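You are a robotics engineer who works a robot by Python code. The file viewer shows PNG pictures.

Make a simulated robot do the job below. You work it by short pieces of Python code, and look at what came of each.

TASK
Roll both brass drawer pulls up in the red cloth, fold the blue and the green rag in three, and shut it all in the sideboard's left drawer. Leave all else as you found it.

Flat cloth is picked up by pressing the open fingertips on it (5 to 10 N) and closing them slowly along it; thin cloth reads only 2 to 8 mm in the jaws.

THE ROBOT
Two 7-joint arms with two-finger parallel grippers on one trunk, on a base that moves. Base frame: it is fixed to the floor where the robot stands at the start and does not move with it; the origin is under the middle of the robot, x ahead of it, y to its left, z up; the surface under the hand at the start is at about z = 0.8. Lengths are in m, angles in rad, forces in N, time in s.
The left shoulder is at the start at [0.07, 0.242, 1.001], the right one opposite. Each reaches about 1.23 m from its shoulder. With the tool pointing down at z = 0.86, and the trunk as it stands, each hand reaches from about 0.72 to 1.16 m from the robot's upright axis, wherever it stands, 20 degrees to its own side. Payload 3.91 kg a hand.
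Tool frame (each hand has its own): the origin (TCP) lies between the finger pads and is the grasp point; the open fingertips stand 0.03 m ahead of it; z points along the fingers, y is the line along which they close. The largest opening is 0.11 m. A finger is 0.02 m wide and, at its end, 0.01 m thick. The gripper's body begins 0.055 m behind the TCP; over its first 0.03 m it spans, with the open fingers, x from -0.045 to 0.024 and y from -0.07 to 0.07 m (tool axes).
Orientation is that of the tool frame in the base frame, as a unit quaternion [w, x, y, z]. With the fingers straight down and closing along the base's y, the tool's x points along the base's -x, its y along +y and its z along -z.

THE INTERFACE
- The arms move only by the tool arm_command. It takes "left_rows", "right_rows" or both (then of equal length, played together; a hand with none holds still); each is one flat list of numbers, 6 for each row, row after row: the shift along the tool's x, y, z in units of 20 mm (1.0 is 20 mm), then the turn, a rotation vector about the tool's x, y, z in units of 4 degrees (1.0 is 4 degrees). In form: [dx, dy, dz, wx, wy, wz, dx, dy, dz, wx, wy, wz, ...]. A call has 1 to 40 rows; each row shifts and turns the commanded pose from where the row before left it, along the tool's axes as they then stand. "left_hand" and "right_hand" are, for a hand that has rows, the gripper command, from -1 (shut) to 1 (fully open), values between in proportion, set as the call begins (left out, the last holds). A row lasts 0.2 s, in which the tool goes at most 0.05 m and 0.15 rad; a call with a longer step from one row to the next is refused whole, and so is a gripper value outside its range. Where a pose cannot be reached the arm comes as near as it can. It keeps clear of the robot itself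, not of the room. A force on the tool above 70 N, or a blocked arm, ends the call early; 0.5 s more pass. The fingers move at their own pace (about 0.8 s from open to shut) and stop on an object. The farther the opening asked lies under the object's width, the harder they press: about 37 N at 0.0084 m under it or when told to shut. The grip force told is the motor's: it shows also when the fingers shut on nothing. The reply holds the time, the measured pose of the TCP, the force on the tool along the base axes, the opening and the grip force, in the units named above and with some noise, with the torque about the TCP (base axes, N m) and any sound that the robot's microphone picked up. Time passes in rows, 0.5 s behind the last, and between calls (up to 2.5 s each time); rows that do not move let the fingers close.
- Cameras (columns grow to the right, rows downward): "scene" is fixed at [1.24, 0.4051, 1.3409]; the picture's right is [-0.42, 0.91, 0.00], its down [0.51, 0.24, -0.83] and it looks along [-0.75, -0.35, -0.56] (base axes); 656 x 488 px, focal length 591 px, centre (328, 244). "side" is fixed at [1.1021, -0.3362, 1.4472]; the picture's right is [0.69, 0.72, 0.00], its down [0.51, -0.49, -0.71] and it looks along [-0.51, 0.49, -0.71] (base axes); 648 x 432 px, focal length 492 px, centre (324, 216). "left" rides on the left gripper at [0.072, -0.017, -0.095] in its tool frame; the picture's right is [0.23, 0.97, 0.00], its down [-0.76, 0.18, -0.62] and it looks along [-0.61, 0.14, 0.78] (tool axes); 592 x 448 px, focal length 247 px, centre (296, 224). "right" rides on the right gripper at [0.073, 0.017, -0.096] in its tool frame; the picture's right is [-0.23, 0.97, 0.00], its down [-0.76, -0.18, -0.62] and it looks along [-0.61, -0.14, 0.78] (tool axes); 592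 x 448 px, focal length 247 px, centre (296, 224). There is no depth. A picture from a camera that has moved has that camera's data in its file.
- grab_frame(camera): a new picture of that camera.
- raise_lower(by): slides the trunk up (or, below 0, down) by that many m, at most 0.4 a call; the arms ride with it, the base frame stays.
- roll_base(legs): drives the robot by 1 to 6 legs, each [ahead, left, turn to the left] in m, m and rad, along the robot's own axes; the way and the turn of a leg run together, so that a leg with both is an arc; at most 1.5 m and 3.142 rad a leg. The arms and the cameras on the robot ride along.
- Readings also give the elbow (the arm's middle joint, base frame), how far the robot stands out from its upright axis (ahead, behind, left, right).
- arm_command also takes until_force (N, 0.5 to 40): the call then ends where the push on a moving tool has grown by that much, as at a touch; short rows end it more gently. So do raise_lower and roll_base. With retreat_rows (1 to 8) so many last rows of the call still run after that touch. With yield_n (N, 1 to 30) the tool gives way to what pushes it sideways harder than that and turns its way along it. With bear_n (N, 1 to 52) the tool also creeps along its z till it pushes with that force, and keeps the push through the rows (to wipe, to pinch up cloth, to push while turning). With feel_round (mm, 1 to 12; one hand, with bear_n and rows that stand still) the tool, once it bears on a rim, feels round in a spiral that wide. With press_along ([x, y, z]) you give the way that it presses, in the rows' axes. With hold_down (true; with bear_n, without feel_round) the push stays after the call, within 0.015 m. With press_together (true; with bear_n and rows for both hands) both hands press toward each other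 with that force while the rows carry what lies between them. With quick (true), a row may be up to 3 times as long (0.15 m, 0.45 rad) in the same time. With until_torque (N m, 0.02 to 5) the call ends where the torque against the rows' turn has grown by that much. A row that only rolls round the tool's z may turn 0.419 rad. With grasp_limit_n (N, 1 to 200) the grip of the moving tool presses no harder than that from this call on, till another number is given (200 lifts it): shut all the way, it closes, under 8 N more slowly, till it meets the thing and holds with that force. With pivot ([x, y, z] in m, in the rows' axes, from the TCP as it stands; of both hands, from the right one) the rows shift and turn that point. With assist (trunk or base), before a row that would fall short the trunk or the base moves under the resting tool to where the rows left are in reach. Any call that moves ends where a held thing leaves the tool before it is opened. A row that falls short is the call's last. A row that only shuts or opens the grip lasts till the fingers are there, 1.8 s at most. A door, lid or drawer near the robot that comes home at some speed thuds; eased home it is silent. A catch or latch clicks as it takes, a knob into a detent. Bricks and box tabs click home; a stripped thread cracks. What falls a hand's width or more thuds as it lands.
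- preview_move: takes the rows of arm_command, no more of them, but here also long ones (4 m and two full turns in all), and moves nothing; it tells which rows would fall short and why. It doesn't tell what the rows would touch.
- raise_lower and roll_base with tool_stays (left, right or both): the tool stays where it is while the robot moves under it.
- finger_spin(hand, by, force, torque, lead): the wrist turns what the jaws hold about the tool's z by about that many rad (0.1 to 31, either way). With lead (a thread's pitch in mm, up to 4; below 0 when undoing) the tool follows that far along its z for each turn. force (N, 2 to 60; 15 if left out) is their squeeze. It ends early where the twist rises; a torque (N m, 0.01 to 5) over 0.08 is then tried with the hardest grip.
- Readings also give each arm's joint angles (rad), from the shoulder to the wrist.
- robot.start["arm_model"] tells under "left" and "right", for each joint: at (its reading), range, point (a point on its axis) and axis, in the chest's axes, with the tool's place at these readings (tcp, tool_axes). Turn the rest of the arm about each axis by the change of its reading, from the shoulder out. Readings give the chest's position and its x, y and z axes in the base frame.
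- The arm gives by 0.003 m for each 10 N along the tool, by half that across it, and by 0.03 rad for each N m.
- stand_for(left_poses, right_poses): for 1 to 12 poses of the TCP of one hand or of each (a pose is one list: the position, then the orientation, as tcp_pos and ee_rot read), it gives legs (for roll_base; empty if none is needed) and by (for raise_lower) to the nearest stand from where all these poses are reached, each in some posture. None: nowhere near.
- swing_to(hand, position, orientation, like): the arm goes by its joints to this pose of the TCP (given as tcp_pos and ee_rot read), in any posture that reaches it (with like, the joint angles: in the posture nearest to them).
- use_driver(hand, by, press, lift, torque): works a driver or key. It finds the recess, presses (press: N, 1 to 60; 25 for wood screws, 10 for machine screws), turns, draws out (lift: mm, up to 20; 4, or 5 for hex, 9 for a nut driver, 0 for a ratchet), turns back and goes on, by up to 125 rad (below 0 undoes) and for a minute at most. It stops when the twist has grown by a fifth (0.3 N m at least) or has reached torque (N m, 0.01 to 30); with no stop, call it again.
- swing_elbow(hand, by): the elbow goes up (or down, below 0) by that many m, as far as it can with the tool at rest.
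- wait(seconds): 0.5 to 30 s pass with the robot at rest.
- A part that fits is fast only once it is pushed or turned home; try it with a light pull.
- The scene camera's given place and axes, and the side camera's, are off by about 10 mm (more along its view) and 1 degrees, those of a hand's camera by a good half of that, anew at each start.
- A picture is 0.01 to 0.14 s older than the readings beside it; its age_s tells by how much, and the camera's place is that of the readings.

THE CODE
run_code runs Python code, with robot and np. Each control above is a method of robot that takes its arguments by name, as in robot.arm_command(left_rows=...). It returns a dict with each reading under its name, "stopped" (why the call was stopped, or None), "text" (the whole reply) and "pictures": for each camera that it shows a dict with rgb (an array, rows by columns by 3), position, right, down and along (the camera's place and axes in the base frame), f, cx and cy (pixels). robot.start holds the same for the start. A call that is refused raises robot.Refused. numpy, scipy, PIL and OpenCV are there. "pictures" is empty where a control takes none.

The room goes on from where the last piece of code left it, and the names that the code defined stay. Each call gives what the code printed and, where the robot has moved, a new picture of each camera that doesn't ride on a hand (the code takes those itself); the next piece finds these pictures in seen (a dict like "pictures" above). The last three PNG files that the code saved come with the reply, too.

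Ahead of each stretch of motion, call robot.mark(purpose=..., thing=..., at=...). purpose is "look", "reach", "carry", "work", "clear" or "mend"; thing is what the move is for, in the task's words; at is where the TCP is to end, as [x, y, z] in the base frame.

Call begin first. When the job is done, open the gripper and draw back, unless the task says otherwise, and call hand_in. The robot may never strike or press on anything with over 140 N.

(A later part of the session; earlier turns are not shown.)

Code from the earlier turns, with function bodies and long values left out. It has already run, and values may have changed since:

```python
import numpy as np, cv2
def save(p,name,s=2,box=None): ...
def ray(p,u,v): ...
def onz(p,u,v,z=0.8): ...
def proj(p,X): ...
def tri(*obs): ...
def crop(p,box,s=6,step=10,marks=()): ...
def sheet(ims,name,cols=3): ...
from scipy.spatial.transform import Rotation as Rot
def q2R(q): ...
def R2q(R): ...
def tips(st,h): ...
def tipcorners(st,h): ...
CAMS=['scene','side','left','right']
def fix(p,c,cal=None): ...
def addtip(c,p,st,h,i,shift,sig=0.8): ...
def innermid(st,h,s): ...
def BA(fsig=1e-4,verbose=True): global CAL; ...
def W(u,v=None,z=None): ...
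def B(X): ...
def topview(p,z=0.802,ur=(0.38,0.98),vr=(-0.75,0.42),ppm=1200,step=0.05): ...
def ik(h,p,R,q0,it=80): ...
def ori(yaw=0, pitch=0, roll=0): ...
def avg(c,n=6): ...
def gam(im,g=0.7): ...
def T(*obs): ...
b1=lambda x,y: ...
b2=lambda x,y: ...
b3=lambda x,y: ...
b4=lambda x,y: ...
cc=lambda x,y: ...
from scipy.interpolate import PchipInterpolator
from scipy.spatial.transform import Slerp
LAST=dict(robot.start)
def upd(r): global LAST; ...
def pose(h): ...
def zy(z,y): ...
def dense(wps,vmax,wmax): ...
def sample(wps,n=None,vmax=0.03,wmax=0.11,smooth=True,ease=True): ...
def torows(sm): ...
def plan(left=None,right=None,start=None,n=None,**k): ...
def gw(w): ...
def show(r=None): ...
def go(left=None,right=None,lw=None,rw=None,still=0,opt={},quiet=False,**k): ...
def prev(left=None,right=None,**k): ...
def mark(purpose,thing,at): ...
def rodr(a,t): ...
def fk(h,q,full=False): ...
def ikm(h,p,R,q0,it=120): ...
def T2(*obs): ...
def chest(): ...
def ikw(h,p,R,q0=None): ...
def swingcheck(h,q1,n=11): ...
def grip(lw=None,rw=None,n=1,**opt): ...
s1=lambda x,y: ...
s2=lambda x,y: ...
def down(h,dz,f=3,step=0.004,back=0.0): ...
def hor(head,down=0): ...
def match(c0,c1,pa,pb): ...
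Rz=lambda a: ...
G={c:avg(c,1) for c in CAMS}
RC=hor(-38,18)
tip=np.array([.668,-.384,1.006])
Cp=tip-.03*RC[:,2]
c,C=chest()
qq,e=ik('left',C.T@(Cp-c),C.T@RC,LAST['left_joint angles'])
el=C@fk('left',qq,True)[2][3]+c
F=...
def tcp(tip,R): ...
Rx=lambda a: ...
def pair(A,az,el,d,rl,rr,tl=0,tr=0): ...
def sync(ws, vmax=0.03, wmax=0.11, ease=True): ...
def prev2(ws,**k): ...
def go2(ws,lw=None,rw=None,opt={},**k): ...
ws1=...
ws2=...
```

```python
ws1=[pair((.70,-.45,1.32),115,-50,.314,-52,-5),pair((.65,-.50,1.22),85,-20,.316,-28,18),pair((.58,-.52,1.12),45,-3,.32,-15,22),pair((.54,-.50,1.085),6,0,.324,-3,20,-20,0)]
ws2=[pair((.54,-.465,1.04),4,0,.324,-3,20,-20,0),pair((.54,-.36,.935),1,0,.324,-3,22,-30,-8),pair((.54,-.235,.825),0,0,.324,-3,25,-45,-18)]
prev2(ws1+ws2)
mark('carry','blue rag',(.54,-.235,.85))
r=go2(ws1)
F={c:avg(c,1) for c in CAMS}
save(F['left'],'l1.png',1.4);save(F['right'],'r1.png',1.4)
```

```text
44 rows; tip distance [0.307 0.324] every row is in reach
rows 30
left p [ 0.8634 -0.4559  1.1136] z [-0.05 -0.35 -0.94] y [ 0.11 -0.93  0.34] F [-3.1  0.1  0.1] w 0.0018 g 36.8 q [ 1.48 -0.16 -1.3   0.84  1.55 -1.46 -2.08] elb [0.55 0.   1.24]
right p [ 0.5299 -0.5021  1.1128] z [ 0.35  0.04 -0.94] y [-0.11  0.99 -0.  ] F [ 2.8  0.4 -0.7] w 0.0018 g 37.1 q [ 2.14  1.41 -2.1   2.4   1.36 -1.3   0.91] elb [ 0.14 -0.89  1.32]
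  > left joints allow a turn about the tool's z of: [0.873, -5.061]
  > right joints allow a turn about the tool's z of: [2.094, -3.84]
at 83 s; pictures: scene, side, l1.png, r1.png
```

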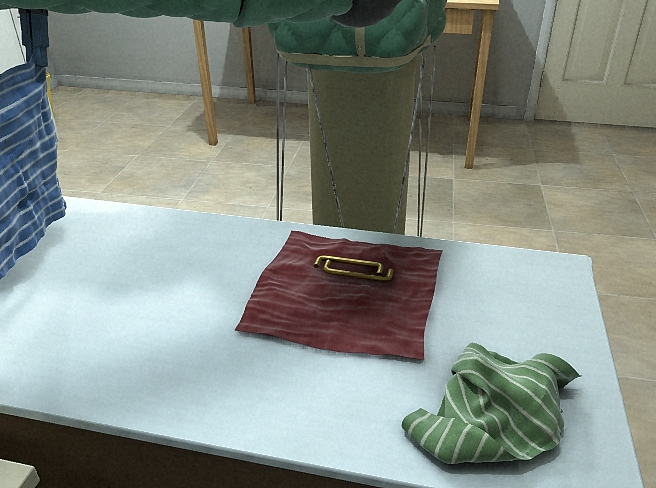

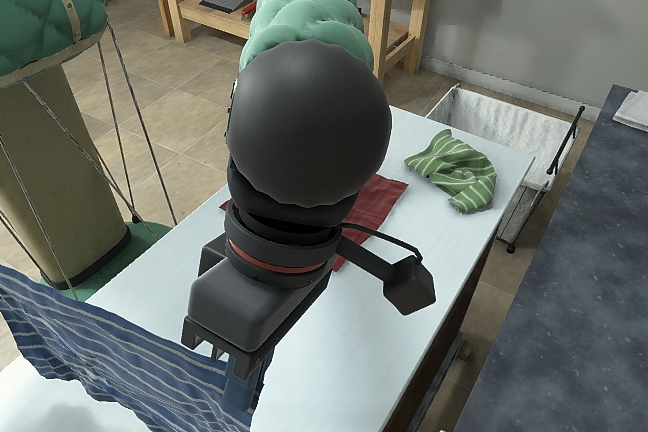

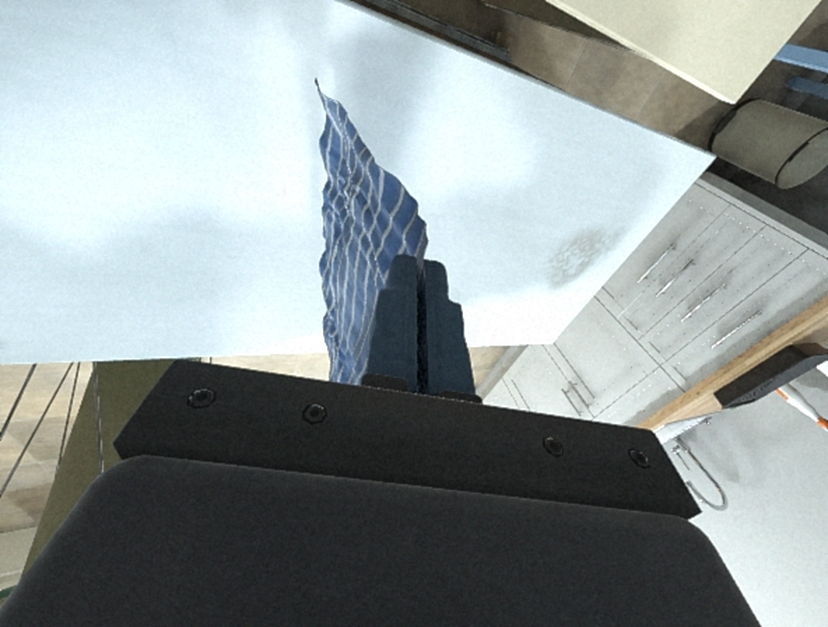

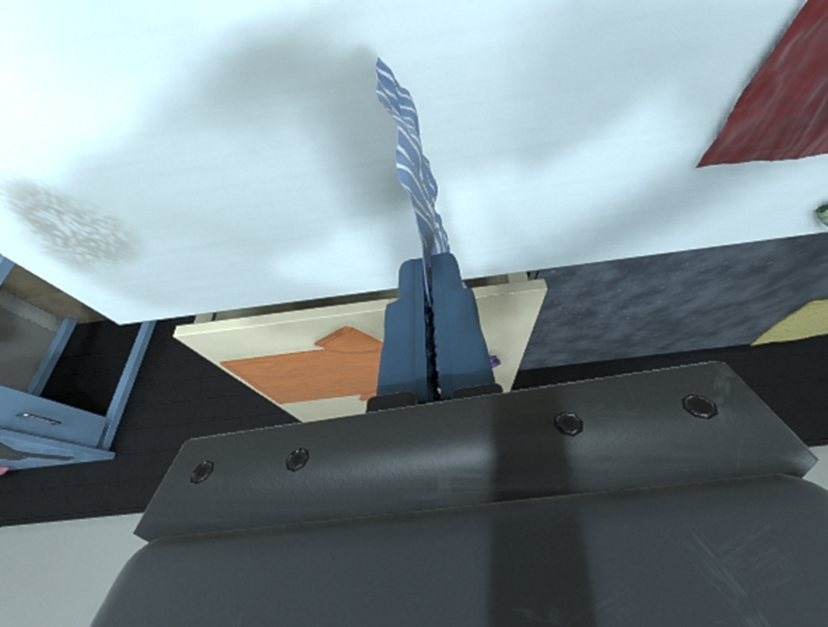

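```python
ws2=[pair((.542,-.47,1.04),4,0,.319,-3,20,-20,0),pair((.542,-.36,.935),1,0,.319,-3,22,-30,-8),pair((.542,-.235,.822),0,0,.319,-3,25,-45,-18)]
r=go2(ws2,vmax=0.022)
F={c:avg(c,1) for c in CAMS}
sheet([topview(F[c],ur=(.44,.94),vr=(-.6,-.1),ppm=1300) for c in ('scene','side')],'a4.png',2)
sheet([gam(crop(F[c],(100,0,500,300),1.8,50)) for c in ('left','right')],'b4.png',2)
```

```text
rows 20
left p [ 0.8632 -0.2141  0.8425] z [-0.05 -0.71 -0.71] y [-0.   -0.71  0.71] F [-0.5  0.2  0.1] w 0.0018 g 36.7 q [ 1.02  0.28 -1.16  1.16  1.66 -1.09 -2.58] elb [0.48 0.24 1.01]
right p [ 0.5282 -0.2274  0.8465] z [ 0.42 -0.28 -0.86] y [-0.    0.95 -0.31] F [ 1.8 -0.  -1.6] w 0.0018 g 36.7 q [ 1.58  0.52 -2.19  2.23  0.82 -1.51  1.84] elb [ 0.51 -0.61  1.26]
  > left joints allow a turn about the tool's z of: [0.349, -5.934]
  > right joints allow a turn about the tool's z of: [1.92, -5.061]
at 89 s; pictures: scene, side, a4.png, b4.png
```

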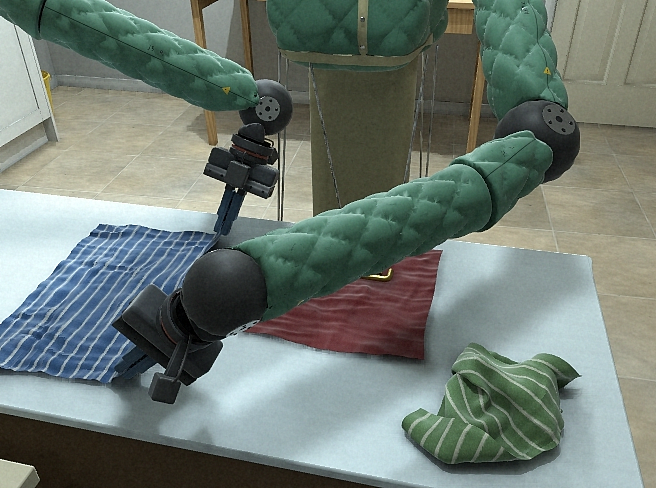

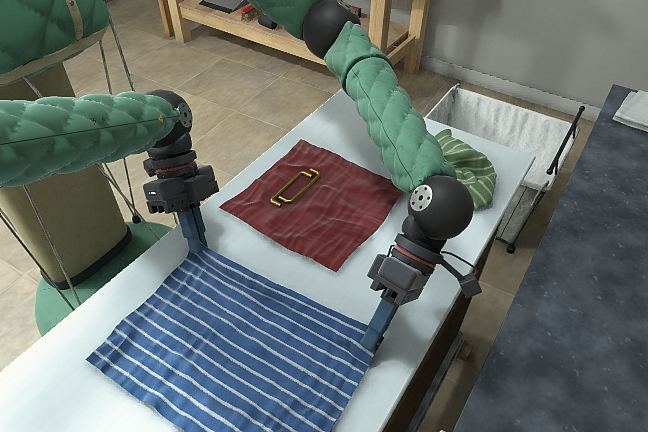

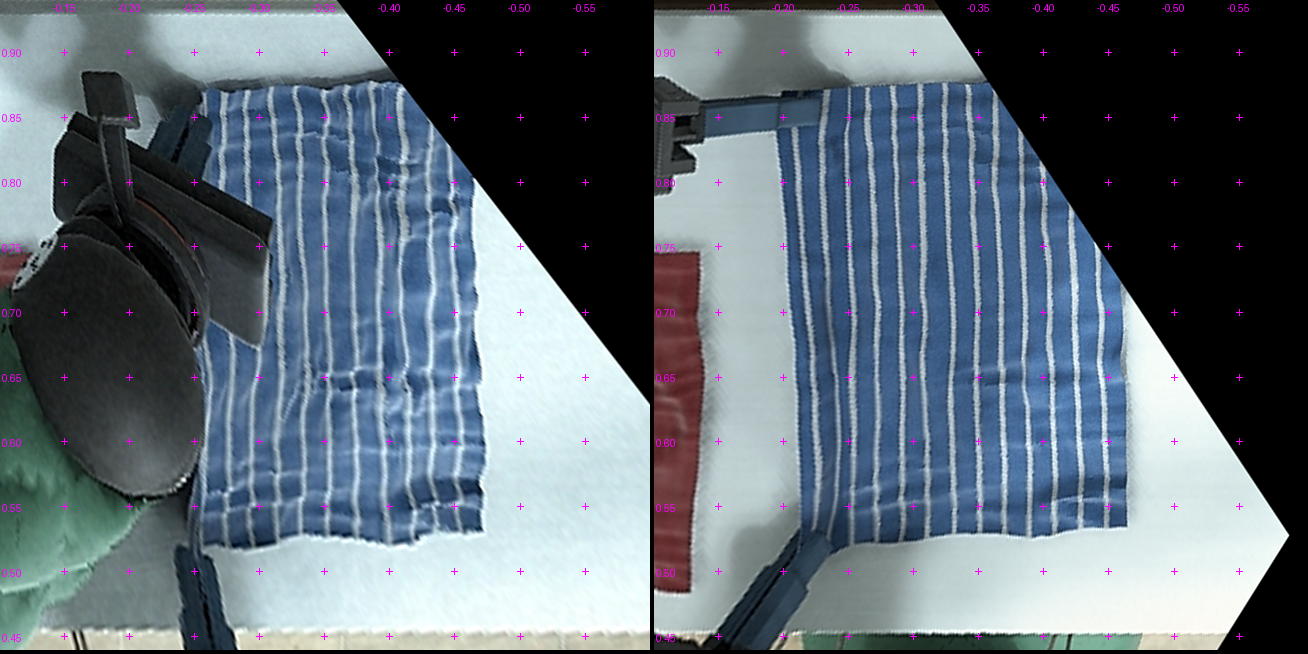

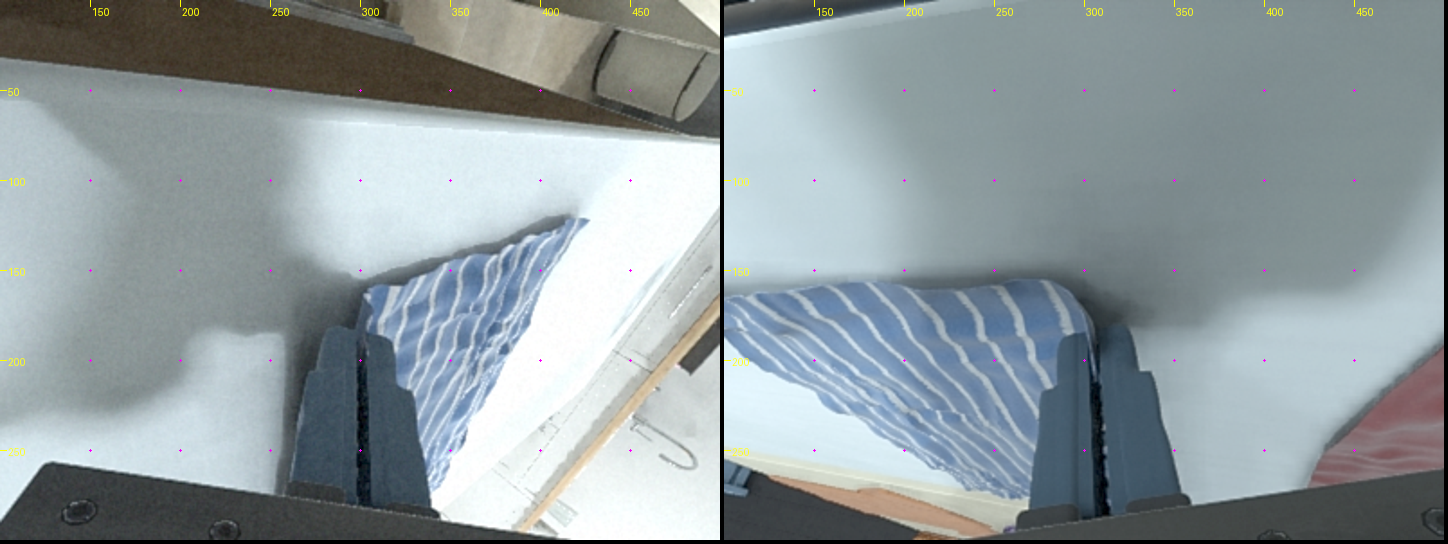

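```python
RL=ori(-90);RR=ori(90)
r=grip(lw=0.02,rw=0.02)
(pl,Rl),(pr,Rr_)=pose('left'),pose('right')
ws=[((pl+[0,.035,.015],Rl),(pr+[-.005,.025,.022],Rr_)),(((.72,-.02,.93),ori(-135,0,-15)),((.52,-.15,.895),ori(45,8,0))),(((.53,.09,.885),RL),((.512,-.108,.88),RR)),(((.516,.095,.85),RL),((.512,-.105,.85),RR))]
prev2(ws,vmax=.035,wmax=.12)
mark('reach','red cloth',(.516,.095,.832))
r=go2(ws,lw=.032,rw=.032,vmax=.035,wmax=.12)
F={c:avg(c,1) for c in CAMS}
sheet([topview(F[c],z=.803,ur=(.44,.62),vr=(-.16,.16),ppm=2400,step=.02) for c in CAMS],'a5.png',2)
```

```text
left p [ 0.864  -0.2146  0.8427] z [-0.05 -0.71 -0.71] y [-0.   -0.71  0.71] F [-0.2 -0.2  0. ] w 0.0199 g 0.0 q [ 1.02  0.28 -1.16  1.15  1.66 -1.1  -2.58] elb [0.48 0.24 1.01]
right p [ 0.5289 -0.2273  0.8468] z [ 0.42 -0.28 -0.86] y [-0.    0.95 -0.31] F [ 1.2  0.2 -1.4] w 0.0199 g 0.1 q [ 1.58  0.52 -2.19  2.23  0.82 -1.51  1.84] elb [ 0.51 -0.61  1.26]
  > left joints allow a turn about the tool's z of: [0.349, -5.934]
  > right joints allow a turn about the tool's z of: [1.92, -5.061]
20 rows; tip distance [0.195 0.327] every row is in reach
rows 20
left p [0.5156 0.0959 0.8494] z [ 0. -0. -1.] y [ 1. -0.  0.] F [-0.6  0.2 -0.1] w 0.0318 g 0.1 q [ 1.01  0.97 -1.42  2.21  1.12 -1.5  -0.35] elb [0.3  0.55 1.1 ]
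right p [ 0.5117 -0.1045  0.8503] z [-0. -0. -1.] y [-1.  0.  0.] F [ 0.2 -0.1 -0.3] w 0.0318 g 0.1 q [ 1.68  0.38 -2.17  2.09  1.36 -1.04  0.18] elb [ 0.54 -0.53  1.31]
  > left joints allow a turn about the tool's z of: [2.618, -3.665]
  > right joints allow a turn about the tool's z of: [2.967, -3.142]
at 95 s; pictures: scene, side, a5.png
```

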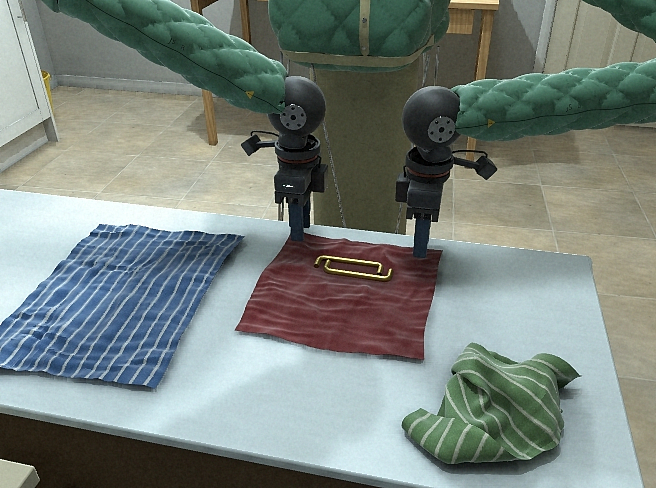

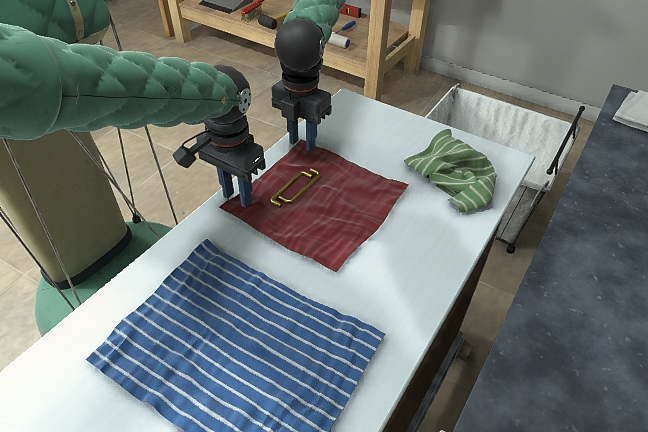

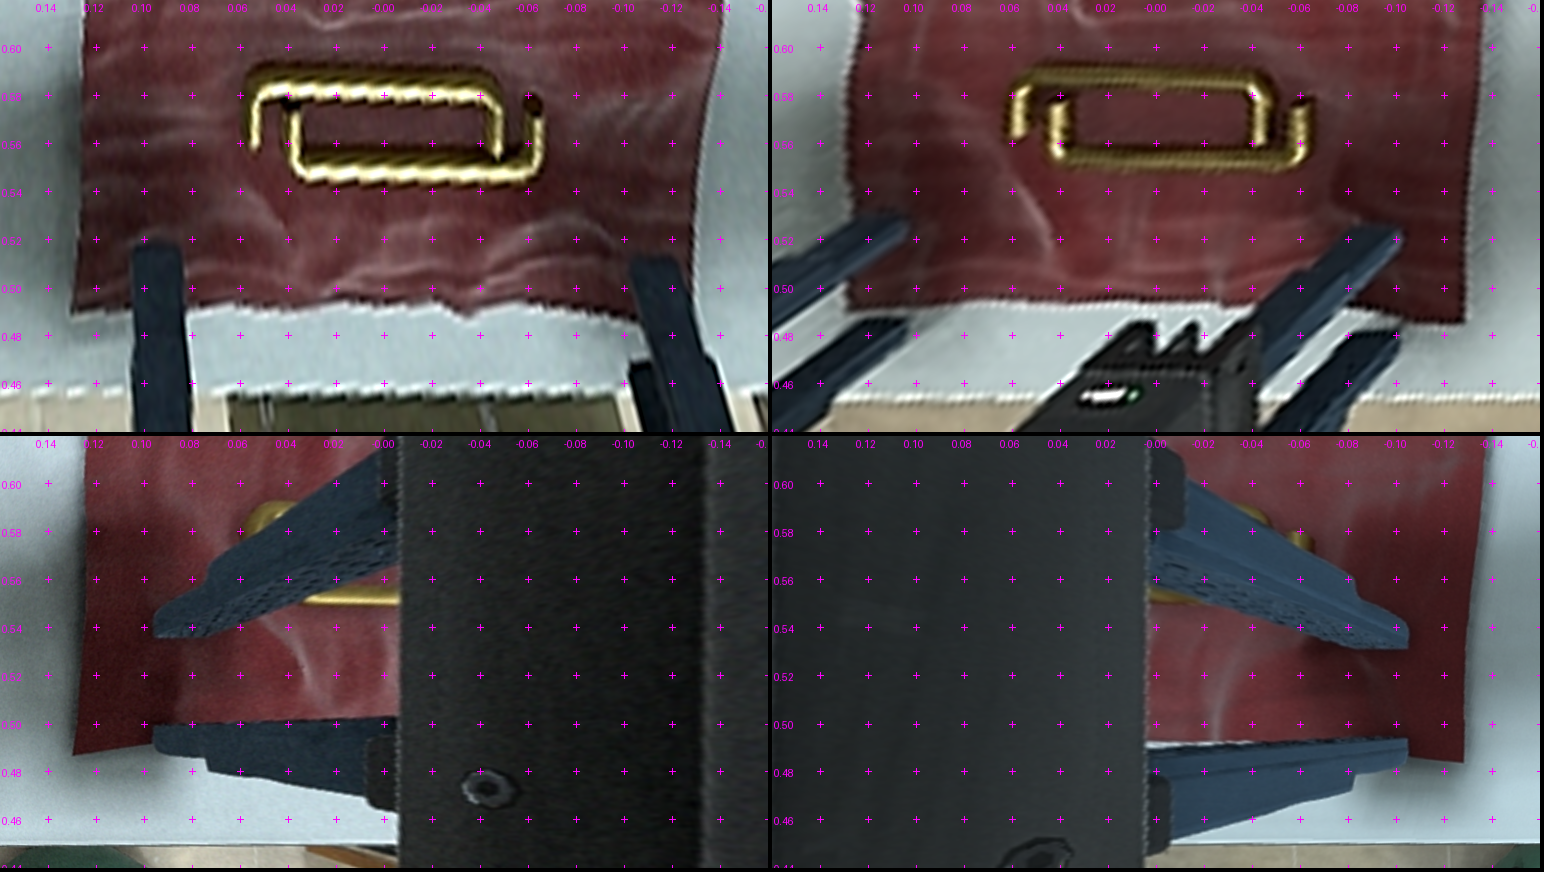

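```python
def pinch(hands=('left','right'),f=6,n1=6,n2=8):
    z={h+'_rows':[0.]*6*n1 for h in hands}
    r=upd(robot.arm_command(**z,bear_n=f));show(r)
    z={h+'_rows':[0.]*6*n2 for h in hands};z.update({h+'_hand':-1 for h in hands})
    r=upd(robot.arm_command(**z,bear_n=f,grasp_limit_n=7.5));show(r)
def handviews(name,box=(170,60,430,300),s=3,g=.65):
    global F
    F={c:avg(c,1) for c in CAMS}
    sheet([gam(crop(F[c],box,s,20),g) for c in ('left','right')],name,2)
r=go2([(((.515,.095,.8335),RL),((.5105,-.105,.8335),RR))],vmax=.008)
pinch()
handviews('h1.png')
```

```text
rows 3
left p [0.5153 0.0948 0.8331] z [-0.01 -0.   -1.  ] y [ 1.   -0.   -0.01] F [0.  0.2 0. ] w 0.0318 g 0.0 q [ 0.99  0.96 -1.43  2.19  1.1  -1.48 -0.36] elb [0.3  0.55 1.09]
right p [ 0.5103 -0.1053  0.8327] z [-0. -0. -1.] y [-1.  0.  0.] F [-0.   0.3 -0.5] w 0.0318 g 0.1 q [ 1.66  0.37 -2.18  2.07  1.33 -1.03  0.18] elb [ 0.54 -0.53  1.29]
  > left joints allow a turn about the tool's z of: [2.618, -3.665]
  > right joints allow a turn about the tool's z of: [2.967, -3.142]
left p [0.5155 0.0952 0.8307] z [-0.   -0.01 -1.  ] y [ 1. -0. -0.] F [-1.3 -0.9  7.1] w 0.0318 g 0.0 q [ 0.98  0.96 -1.43  2.18  1.1  -1.48 -0.36] elb [0.3  0.55 1.09]
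right p [ 0.5105 -0.105   0.8314] z [-0. -0. -1.] y [-1.  0.  0.] F [-0.1 -0.4  6.1] w 0.0318 g 0.0 q [ 1.65  0.37 -2.18  2.07  1.34 -1.03  0.18] elb [ 0.54 -0.53  1.29]
  > left joints allow a turn about the tool's z of: [2.793, -3.665]
  > right joints allow a turn about the tool's z of: [2.967, -3.142]
left p [0.5157 0.0949 0.8308] z [ 0. -0. -1.] y [ 1. -0.  0.] F [-0.8 -0.3  6. ] w 0.0021 g 8.3 q [ 0.98  0.96 -1.43  2.18  1.09 -1.48 -0.36] elb [0.3  0.55 1.09]
right p [ 0.5107 -0.1048  0.8315] z [-0.  0. -1.] y [-1. -0.  0.] F [-0.2 -0.1  5.7] w 0.0021 g 8.6 q [ 1.65  0.37 -2.18  2.07  1.33 -1.03  0.18] elb [ 0.54 -0.53  1.29]
  > left joints allow a turn about the tool's z of: [2.793, -3.665]
  > right joints allow a turn about the tool's z of: [2.967, -3.142]
at 102 s; pictures: scene, side, h1.png
```

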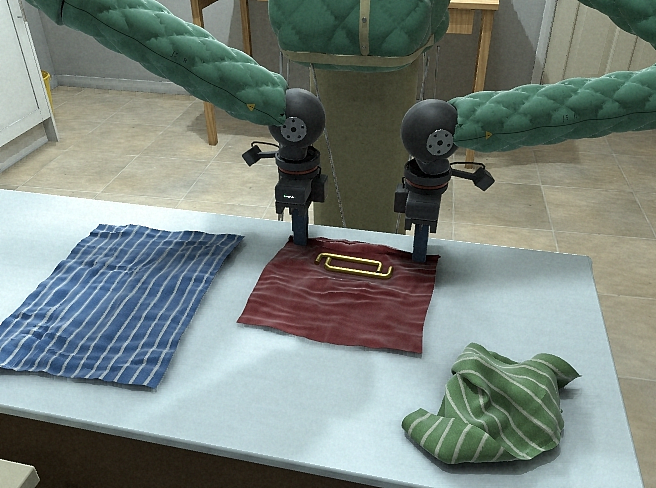

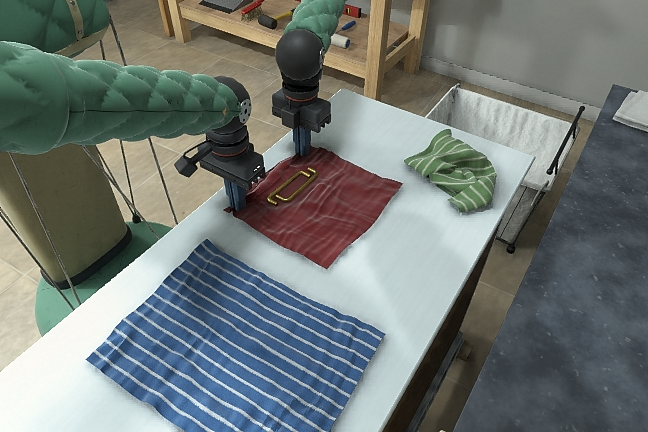

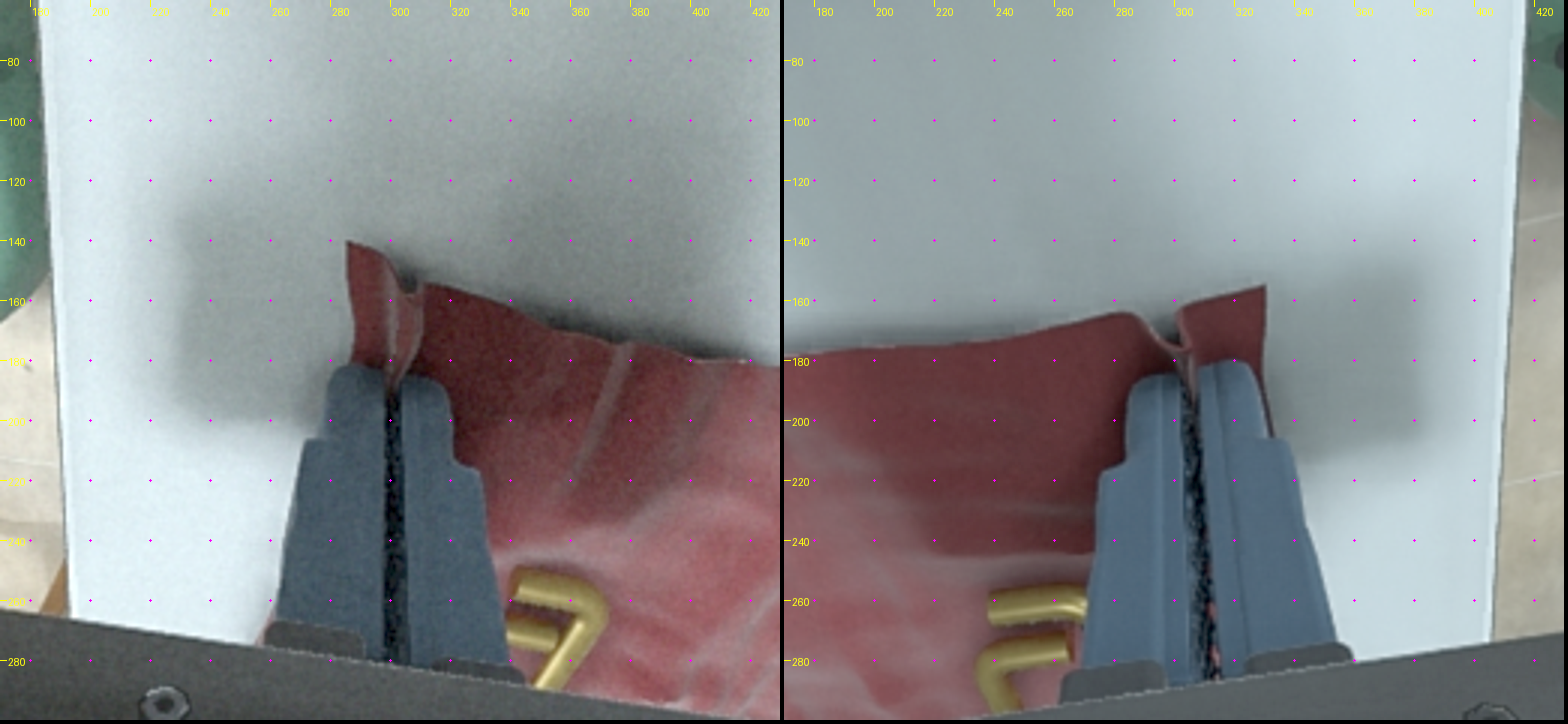

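```python
sheet([topview(F[c],z=.806,ur=(.46,.78),vr=(-.16,.16),ppm=2400,step=.02) for c in ('scene','side')],'a6.png',2)
```

```text
at 102 s; pictures: a6.png
```

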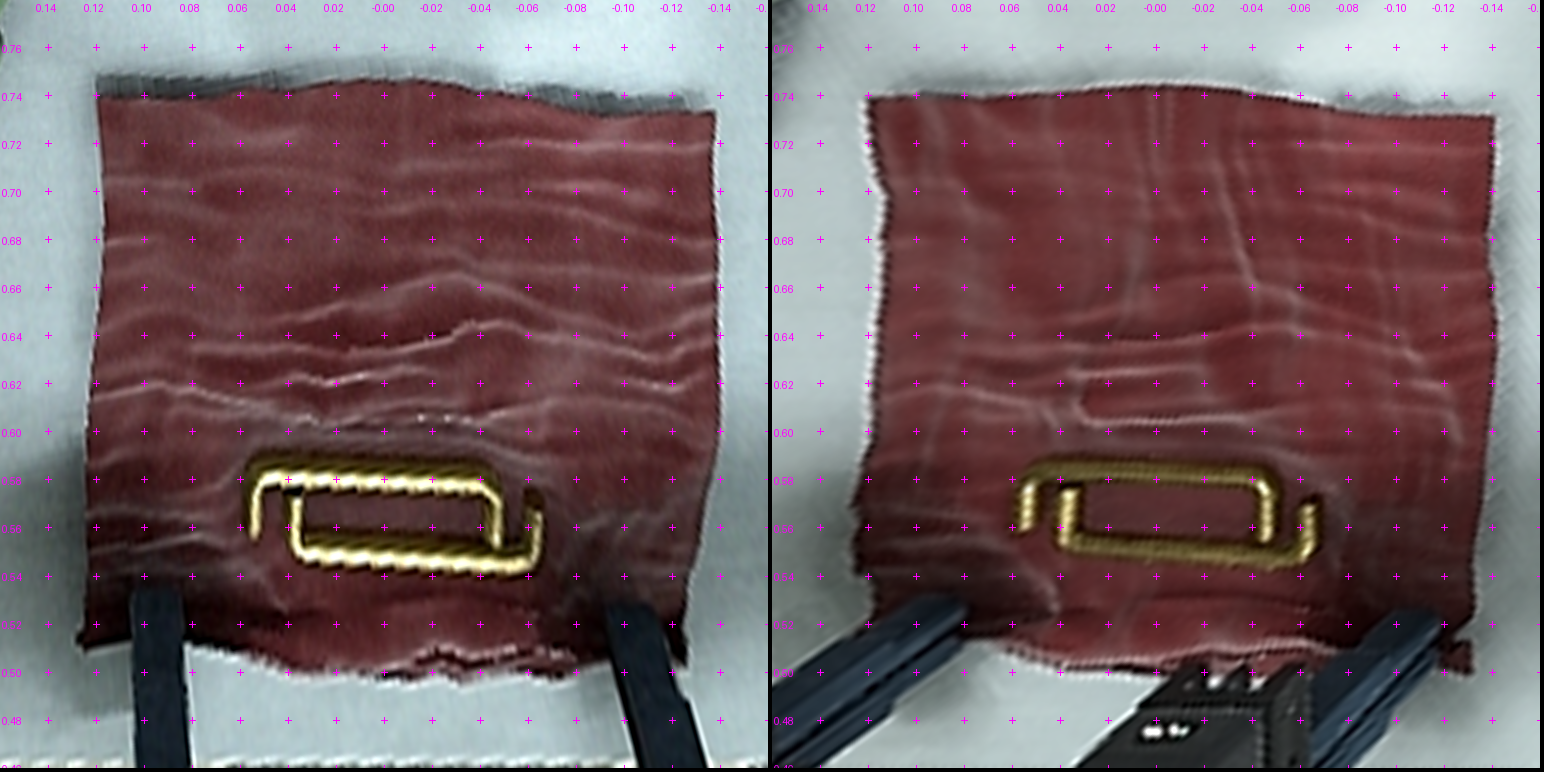

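```python
def both(ul,ur,z,pit,vl,vr): return tcp((ul,vl,z),ori(-90,pit)),tcp((ur,vr,z),ori(90,pit))
vl,vr=.095,-.105
ws=[both(.518,.513,.816,-4,vl,vr),both(.531,.527,.833,-16,vl,vr),both(.552,.548,.838,-30,vl,vr),both(.568,.564,.829,-42,vl,vr),both(.572,.568,.819,-48,vl,vr)]
prev2(ws,vmax=.012,wmax=.09)
mark('work','red cloth',(.59,.095,.84))
r=go2(ws,lw=0,rw=0,opt=dict(grasp_limit_n=200),vmax=.012,wmax=.09)
handviews('h2.png',(140,60,460,300),2.4)
sheet([gam(crop(F['scene'],(240,170,480,340),3.2,20)),gam(crop(F['side'],(200,110,420,290),3.2,20))],'a7.png',2)
```

```text
12 rows; tip distance [0.2 0.2] every row is in reach
rows 12
left p [0.594  0.0947 0.8365] z [-0.75  0.   -0.66] y [ 0.66  0.   -0.75] F [-0.2  0.3  0.1] w 0.0018 g 37.1 q [ 1.18  0.74 -1.58  1.64  1.92 -1.83 -0.63] elb [0.41 0.46 1.11]
right p [ 0.5897 -0.1048  0.8361] z [-0.74  0.   -0.67] y [-0.67 -0.    0.74] F [ 0.5 -1.4  0. ] w 0.0018 g 37.0 q [ 1.46  0.35 -1.99  1.54  2.25 -1.48 -0.56] elb [ 0.54 -0.52  1.2 ]
  > left joints allow a turn about the tool's z of: [2.269, -4.014]
  > right joints allow a turn about the tool's z of: [3.84, -2.618]
at 105 s; pictures: scene, side, h2.png, a7.png
```

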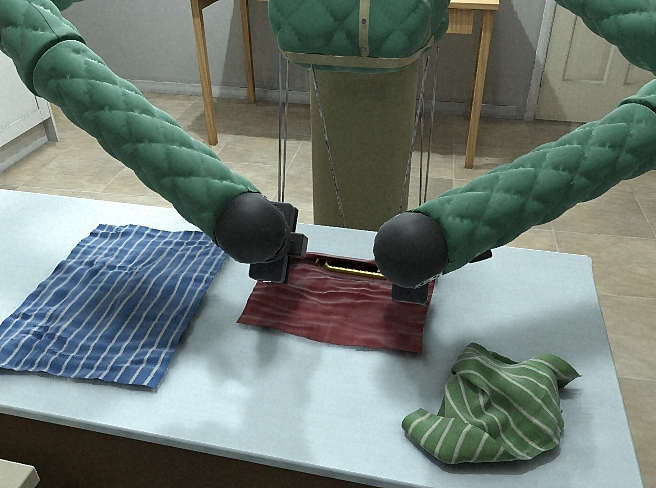

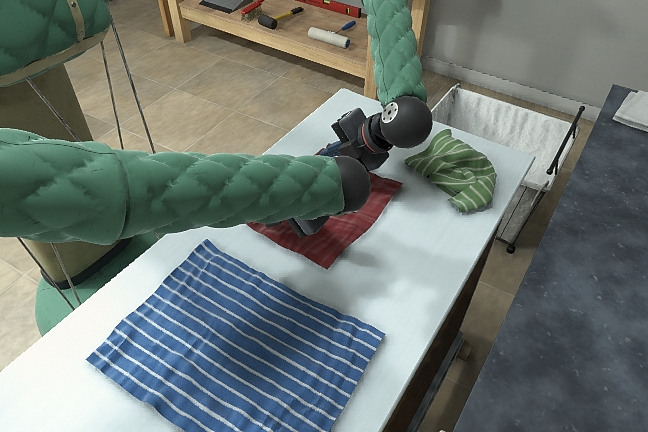

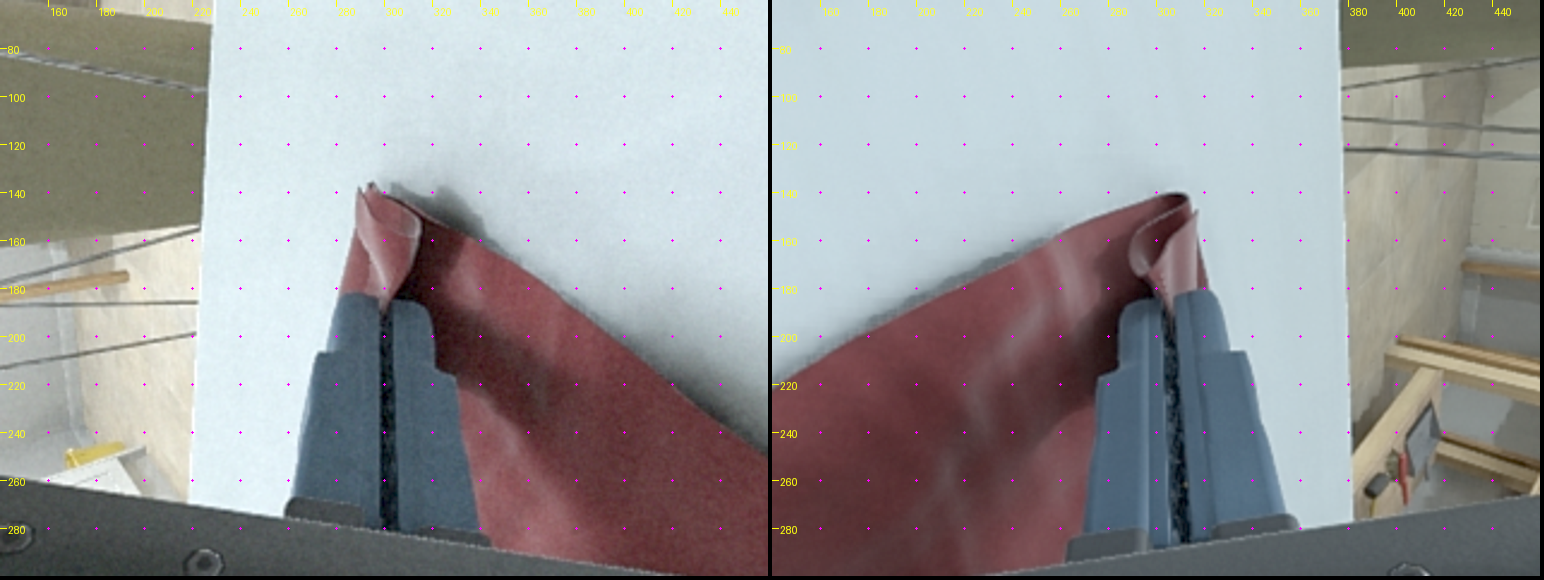

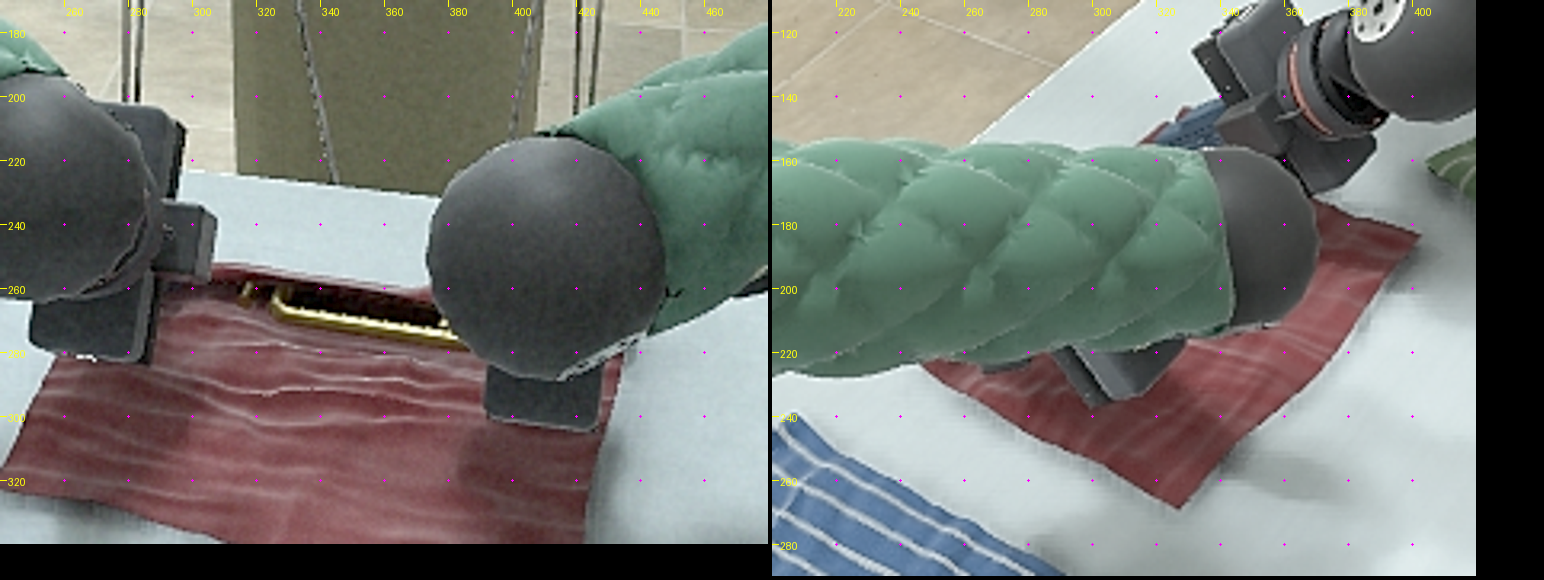

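```python
r=go2([both(.580,.576,.816,-50,vl,vr)],vmax=.005)
r=grip(lw=0.014,rw=0.014)
mark('reach','red cloth',(.715,.09,.832))
r=go2([both(.605,.601,.818,-48,vl,vr),both(.64,.636,.84,-30,vl,vr),both(.68,.676,.865,-8,vl-.003,vr-.003)],vmax=.02,wmax=.11)
F={c:avg(c,1) for c in CAMS}
sheet([topview(F[c],z=.81,ur=(.50,.76),vr=(-.16,.16),ppm=2400,step=.02) for c in CAMS],'a8.png',2)
```

```text
rows 3
left p [0.6033 0.0952 0.8355] z [-0.77  0.   -0.64] y [ 0.64  0.   -0.77] F [-0.3 -0.   0. ] w 0.0018 g 37.2 q [ 1.23  0.72 -1.66  1.6   1.97 -1.82 -0.66] elb [0.42 0.45 1.12]
right p [ 0.5988 -0.1052  0.8356] z [-0.76 -0.   -0.65] y [-0.65  0.    0.76] F [ 0.8 -1.2 -0.6] w 0.0018 g 37.0 q [ 1.45  0.34 -1.99  1.5   2.26 -1.52 -0.58] elb [ 0.54 -0.51  1.2 ]
  > left joints allow a turn about the tool's z of: [2.269, -4.014]
  > right joints allow a turn about the tool's z of: [3.84, -2.618]
left p [0.6037 0.0955 0.8352] z [-0.77  0.   -0.64] y [ 0.64  0.   -0.77] F [-0.4  0.4  0. ] w 0.0136 g 0.0 q [ 1.23  0.72 -1.66  1.59  1.97 -1.82 -0.66] elb [0.42 0.45 1.12]
right p [ 0.5992 -0.1056  0.8354] z [-0.76 -0.   -0.65] y [-0.65  0.    0.76] F [ 0.9 -1.6 -0.4] w 0.0136 g 0.0 q [ 1.45  0.34 -1.99  1.5   2.26 -1.52 -0.58] elb [ 0.54 -0.51  1.2 ]
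  > left joints allow a turn about the tool's z of: [2.269, -4.014]
  > right joints allow a turn about the tool's z of: [3.84, -2.618]
rows 9
left p [0.6824 0.0926 0.8953] z [-0.13 -0.   -0.99] y [ 0.99 -0.01 -0.13] F [-0.4  0.3  0.1] w 0.0136 g 0.1 q [ 1.34  0.81 -1.61  1.82  1.47 -1.48 -0.57] elb [0.41 0.49 1.18]
right p [ 0.6804 -0.1081  0.8951] z [-0.14 -0.   -0.99] y [-0.99  0.    0.14] F [-0.1 -0.3 -0.4] w 0.0136 g 0.1 q [ 1.69  0.38 -2.07  1.71  1.76 -1.15 -0.33] elb [ 0.54 -0.53  1.31]
  > left joints allow a turn about the tool's z of: [2.269, -3.491]
  > right joints allow a turn about the tool's z of: [3.491, -2.618]
at 112 s; pictures: scene, side, a8.png
```

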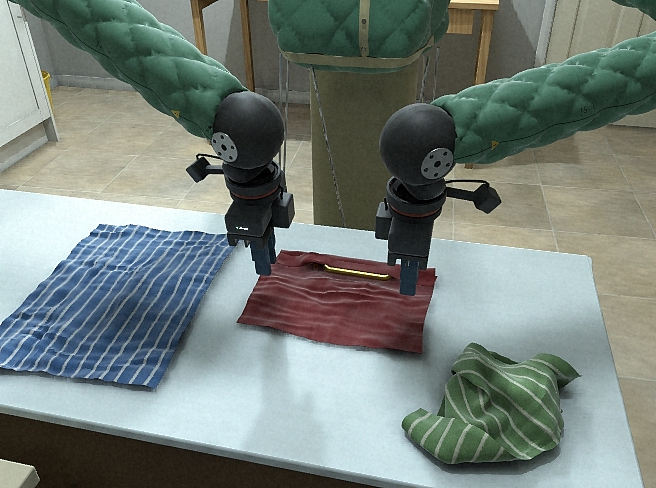

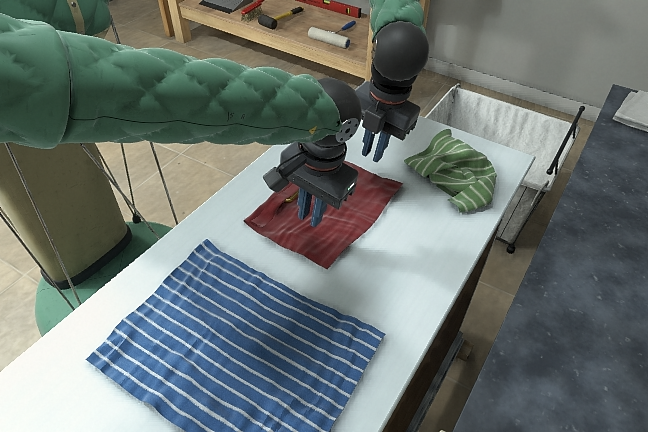

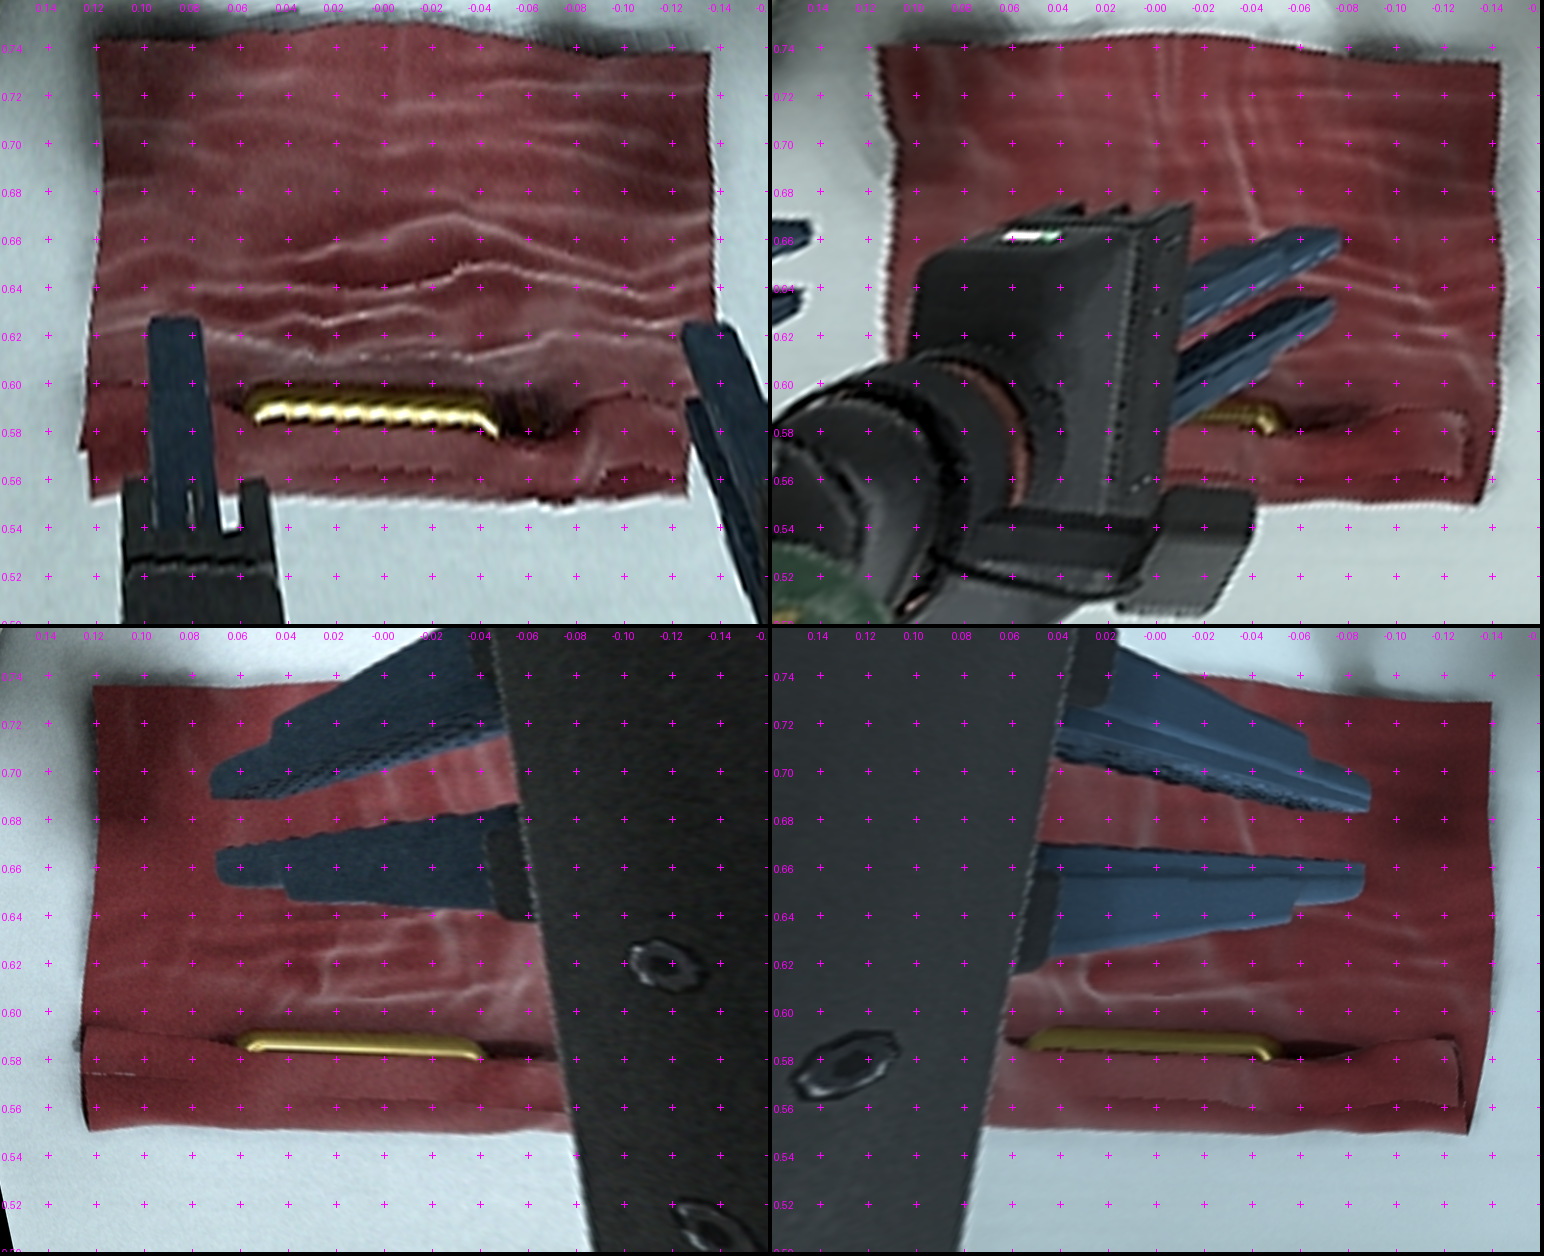

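```python
vl,vr=.092,-.112
r=go2([both(.716,.71,.842,0,vl,vr),both(.722,.716,.815,0,vl,vr)],lw=.022,rw=.022,vmax=.02)
F={c:avg(c,1) for c in CAMS}
sheet([topview(F['left'],z=.803,ur=(.68,.78),vr=(.03,.15),ppm=5000,step=.01),topview(F['right'],z=.803,ur=(.68,.78),vr=(-.17,-.05),ppm=5000,step=.01),
topview(F['scene'],z=.803,ur=(.68,.78),vr=(.03,.15),ppm=5000,step=.01),topview(F['scene'],z=.803,ur=(.68,.78),vr=(-.17,-.05),ppm=5000,step=.01)],'a9.png',2)
```

```text
rows 4
left p [0.7225 0.0917 0.8454] z [-0.01  0.   -1.  ] y [ 1.    0.   -0.01] F [-0.   0.3  0. ] w 0.0217 g 0.0 q [ 1.3   0.78 -1.64  1.74  1.33 -1.35 -0.58] elb [0.41 0.48 1.16]
right p [ 0.7164 -0.1116  0.8446] z [ 0.    0.01 -1.  ] y [-1. -0. -0.] F [ 0.2 -0.2 -0.1] w 0.0217 g 0.1 q [ 1.64  0.35 -2.11  1.65  1.59 -1.04 -0.29] elb [ 0.54 -0.52  1.29]
  > left joints allow a turn about the tool's z of: [2.443, -3.665]
  > right joints allow a turn about the tool's z of: [3.316, -2.618]
at 113 s; pictures: scene, side, a9.png
```

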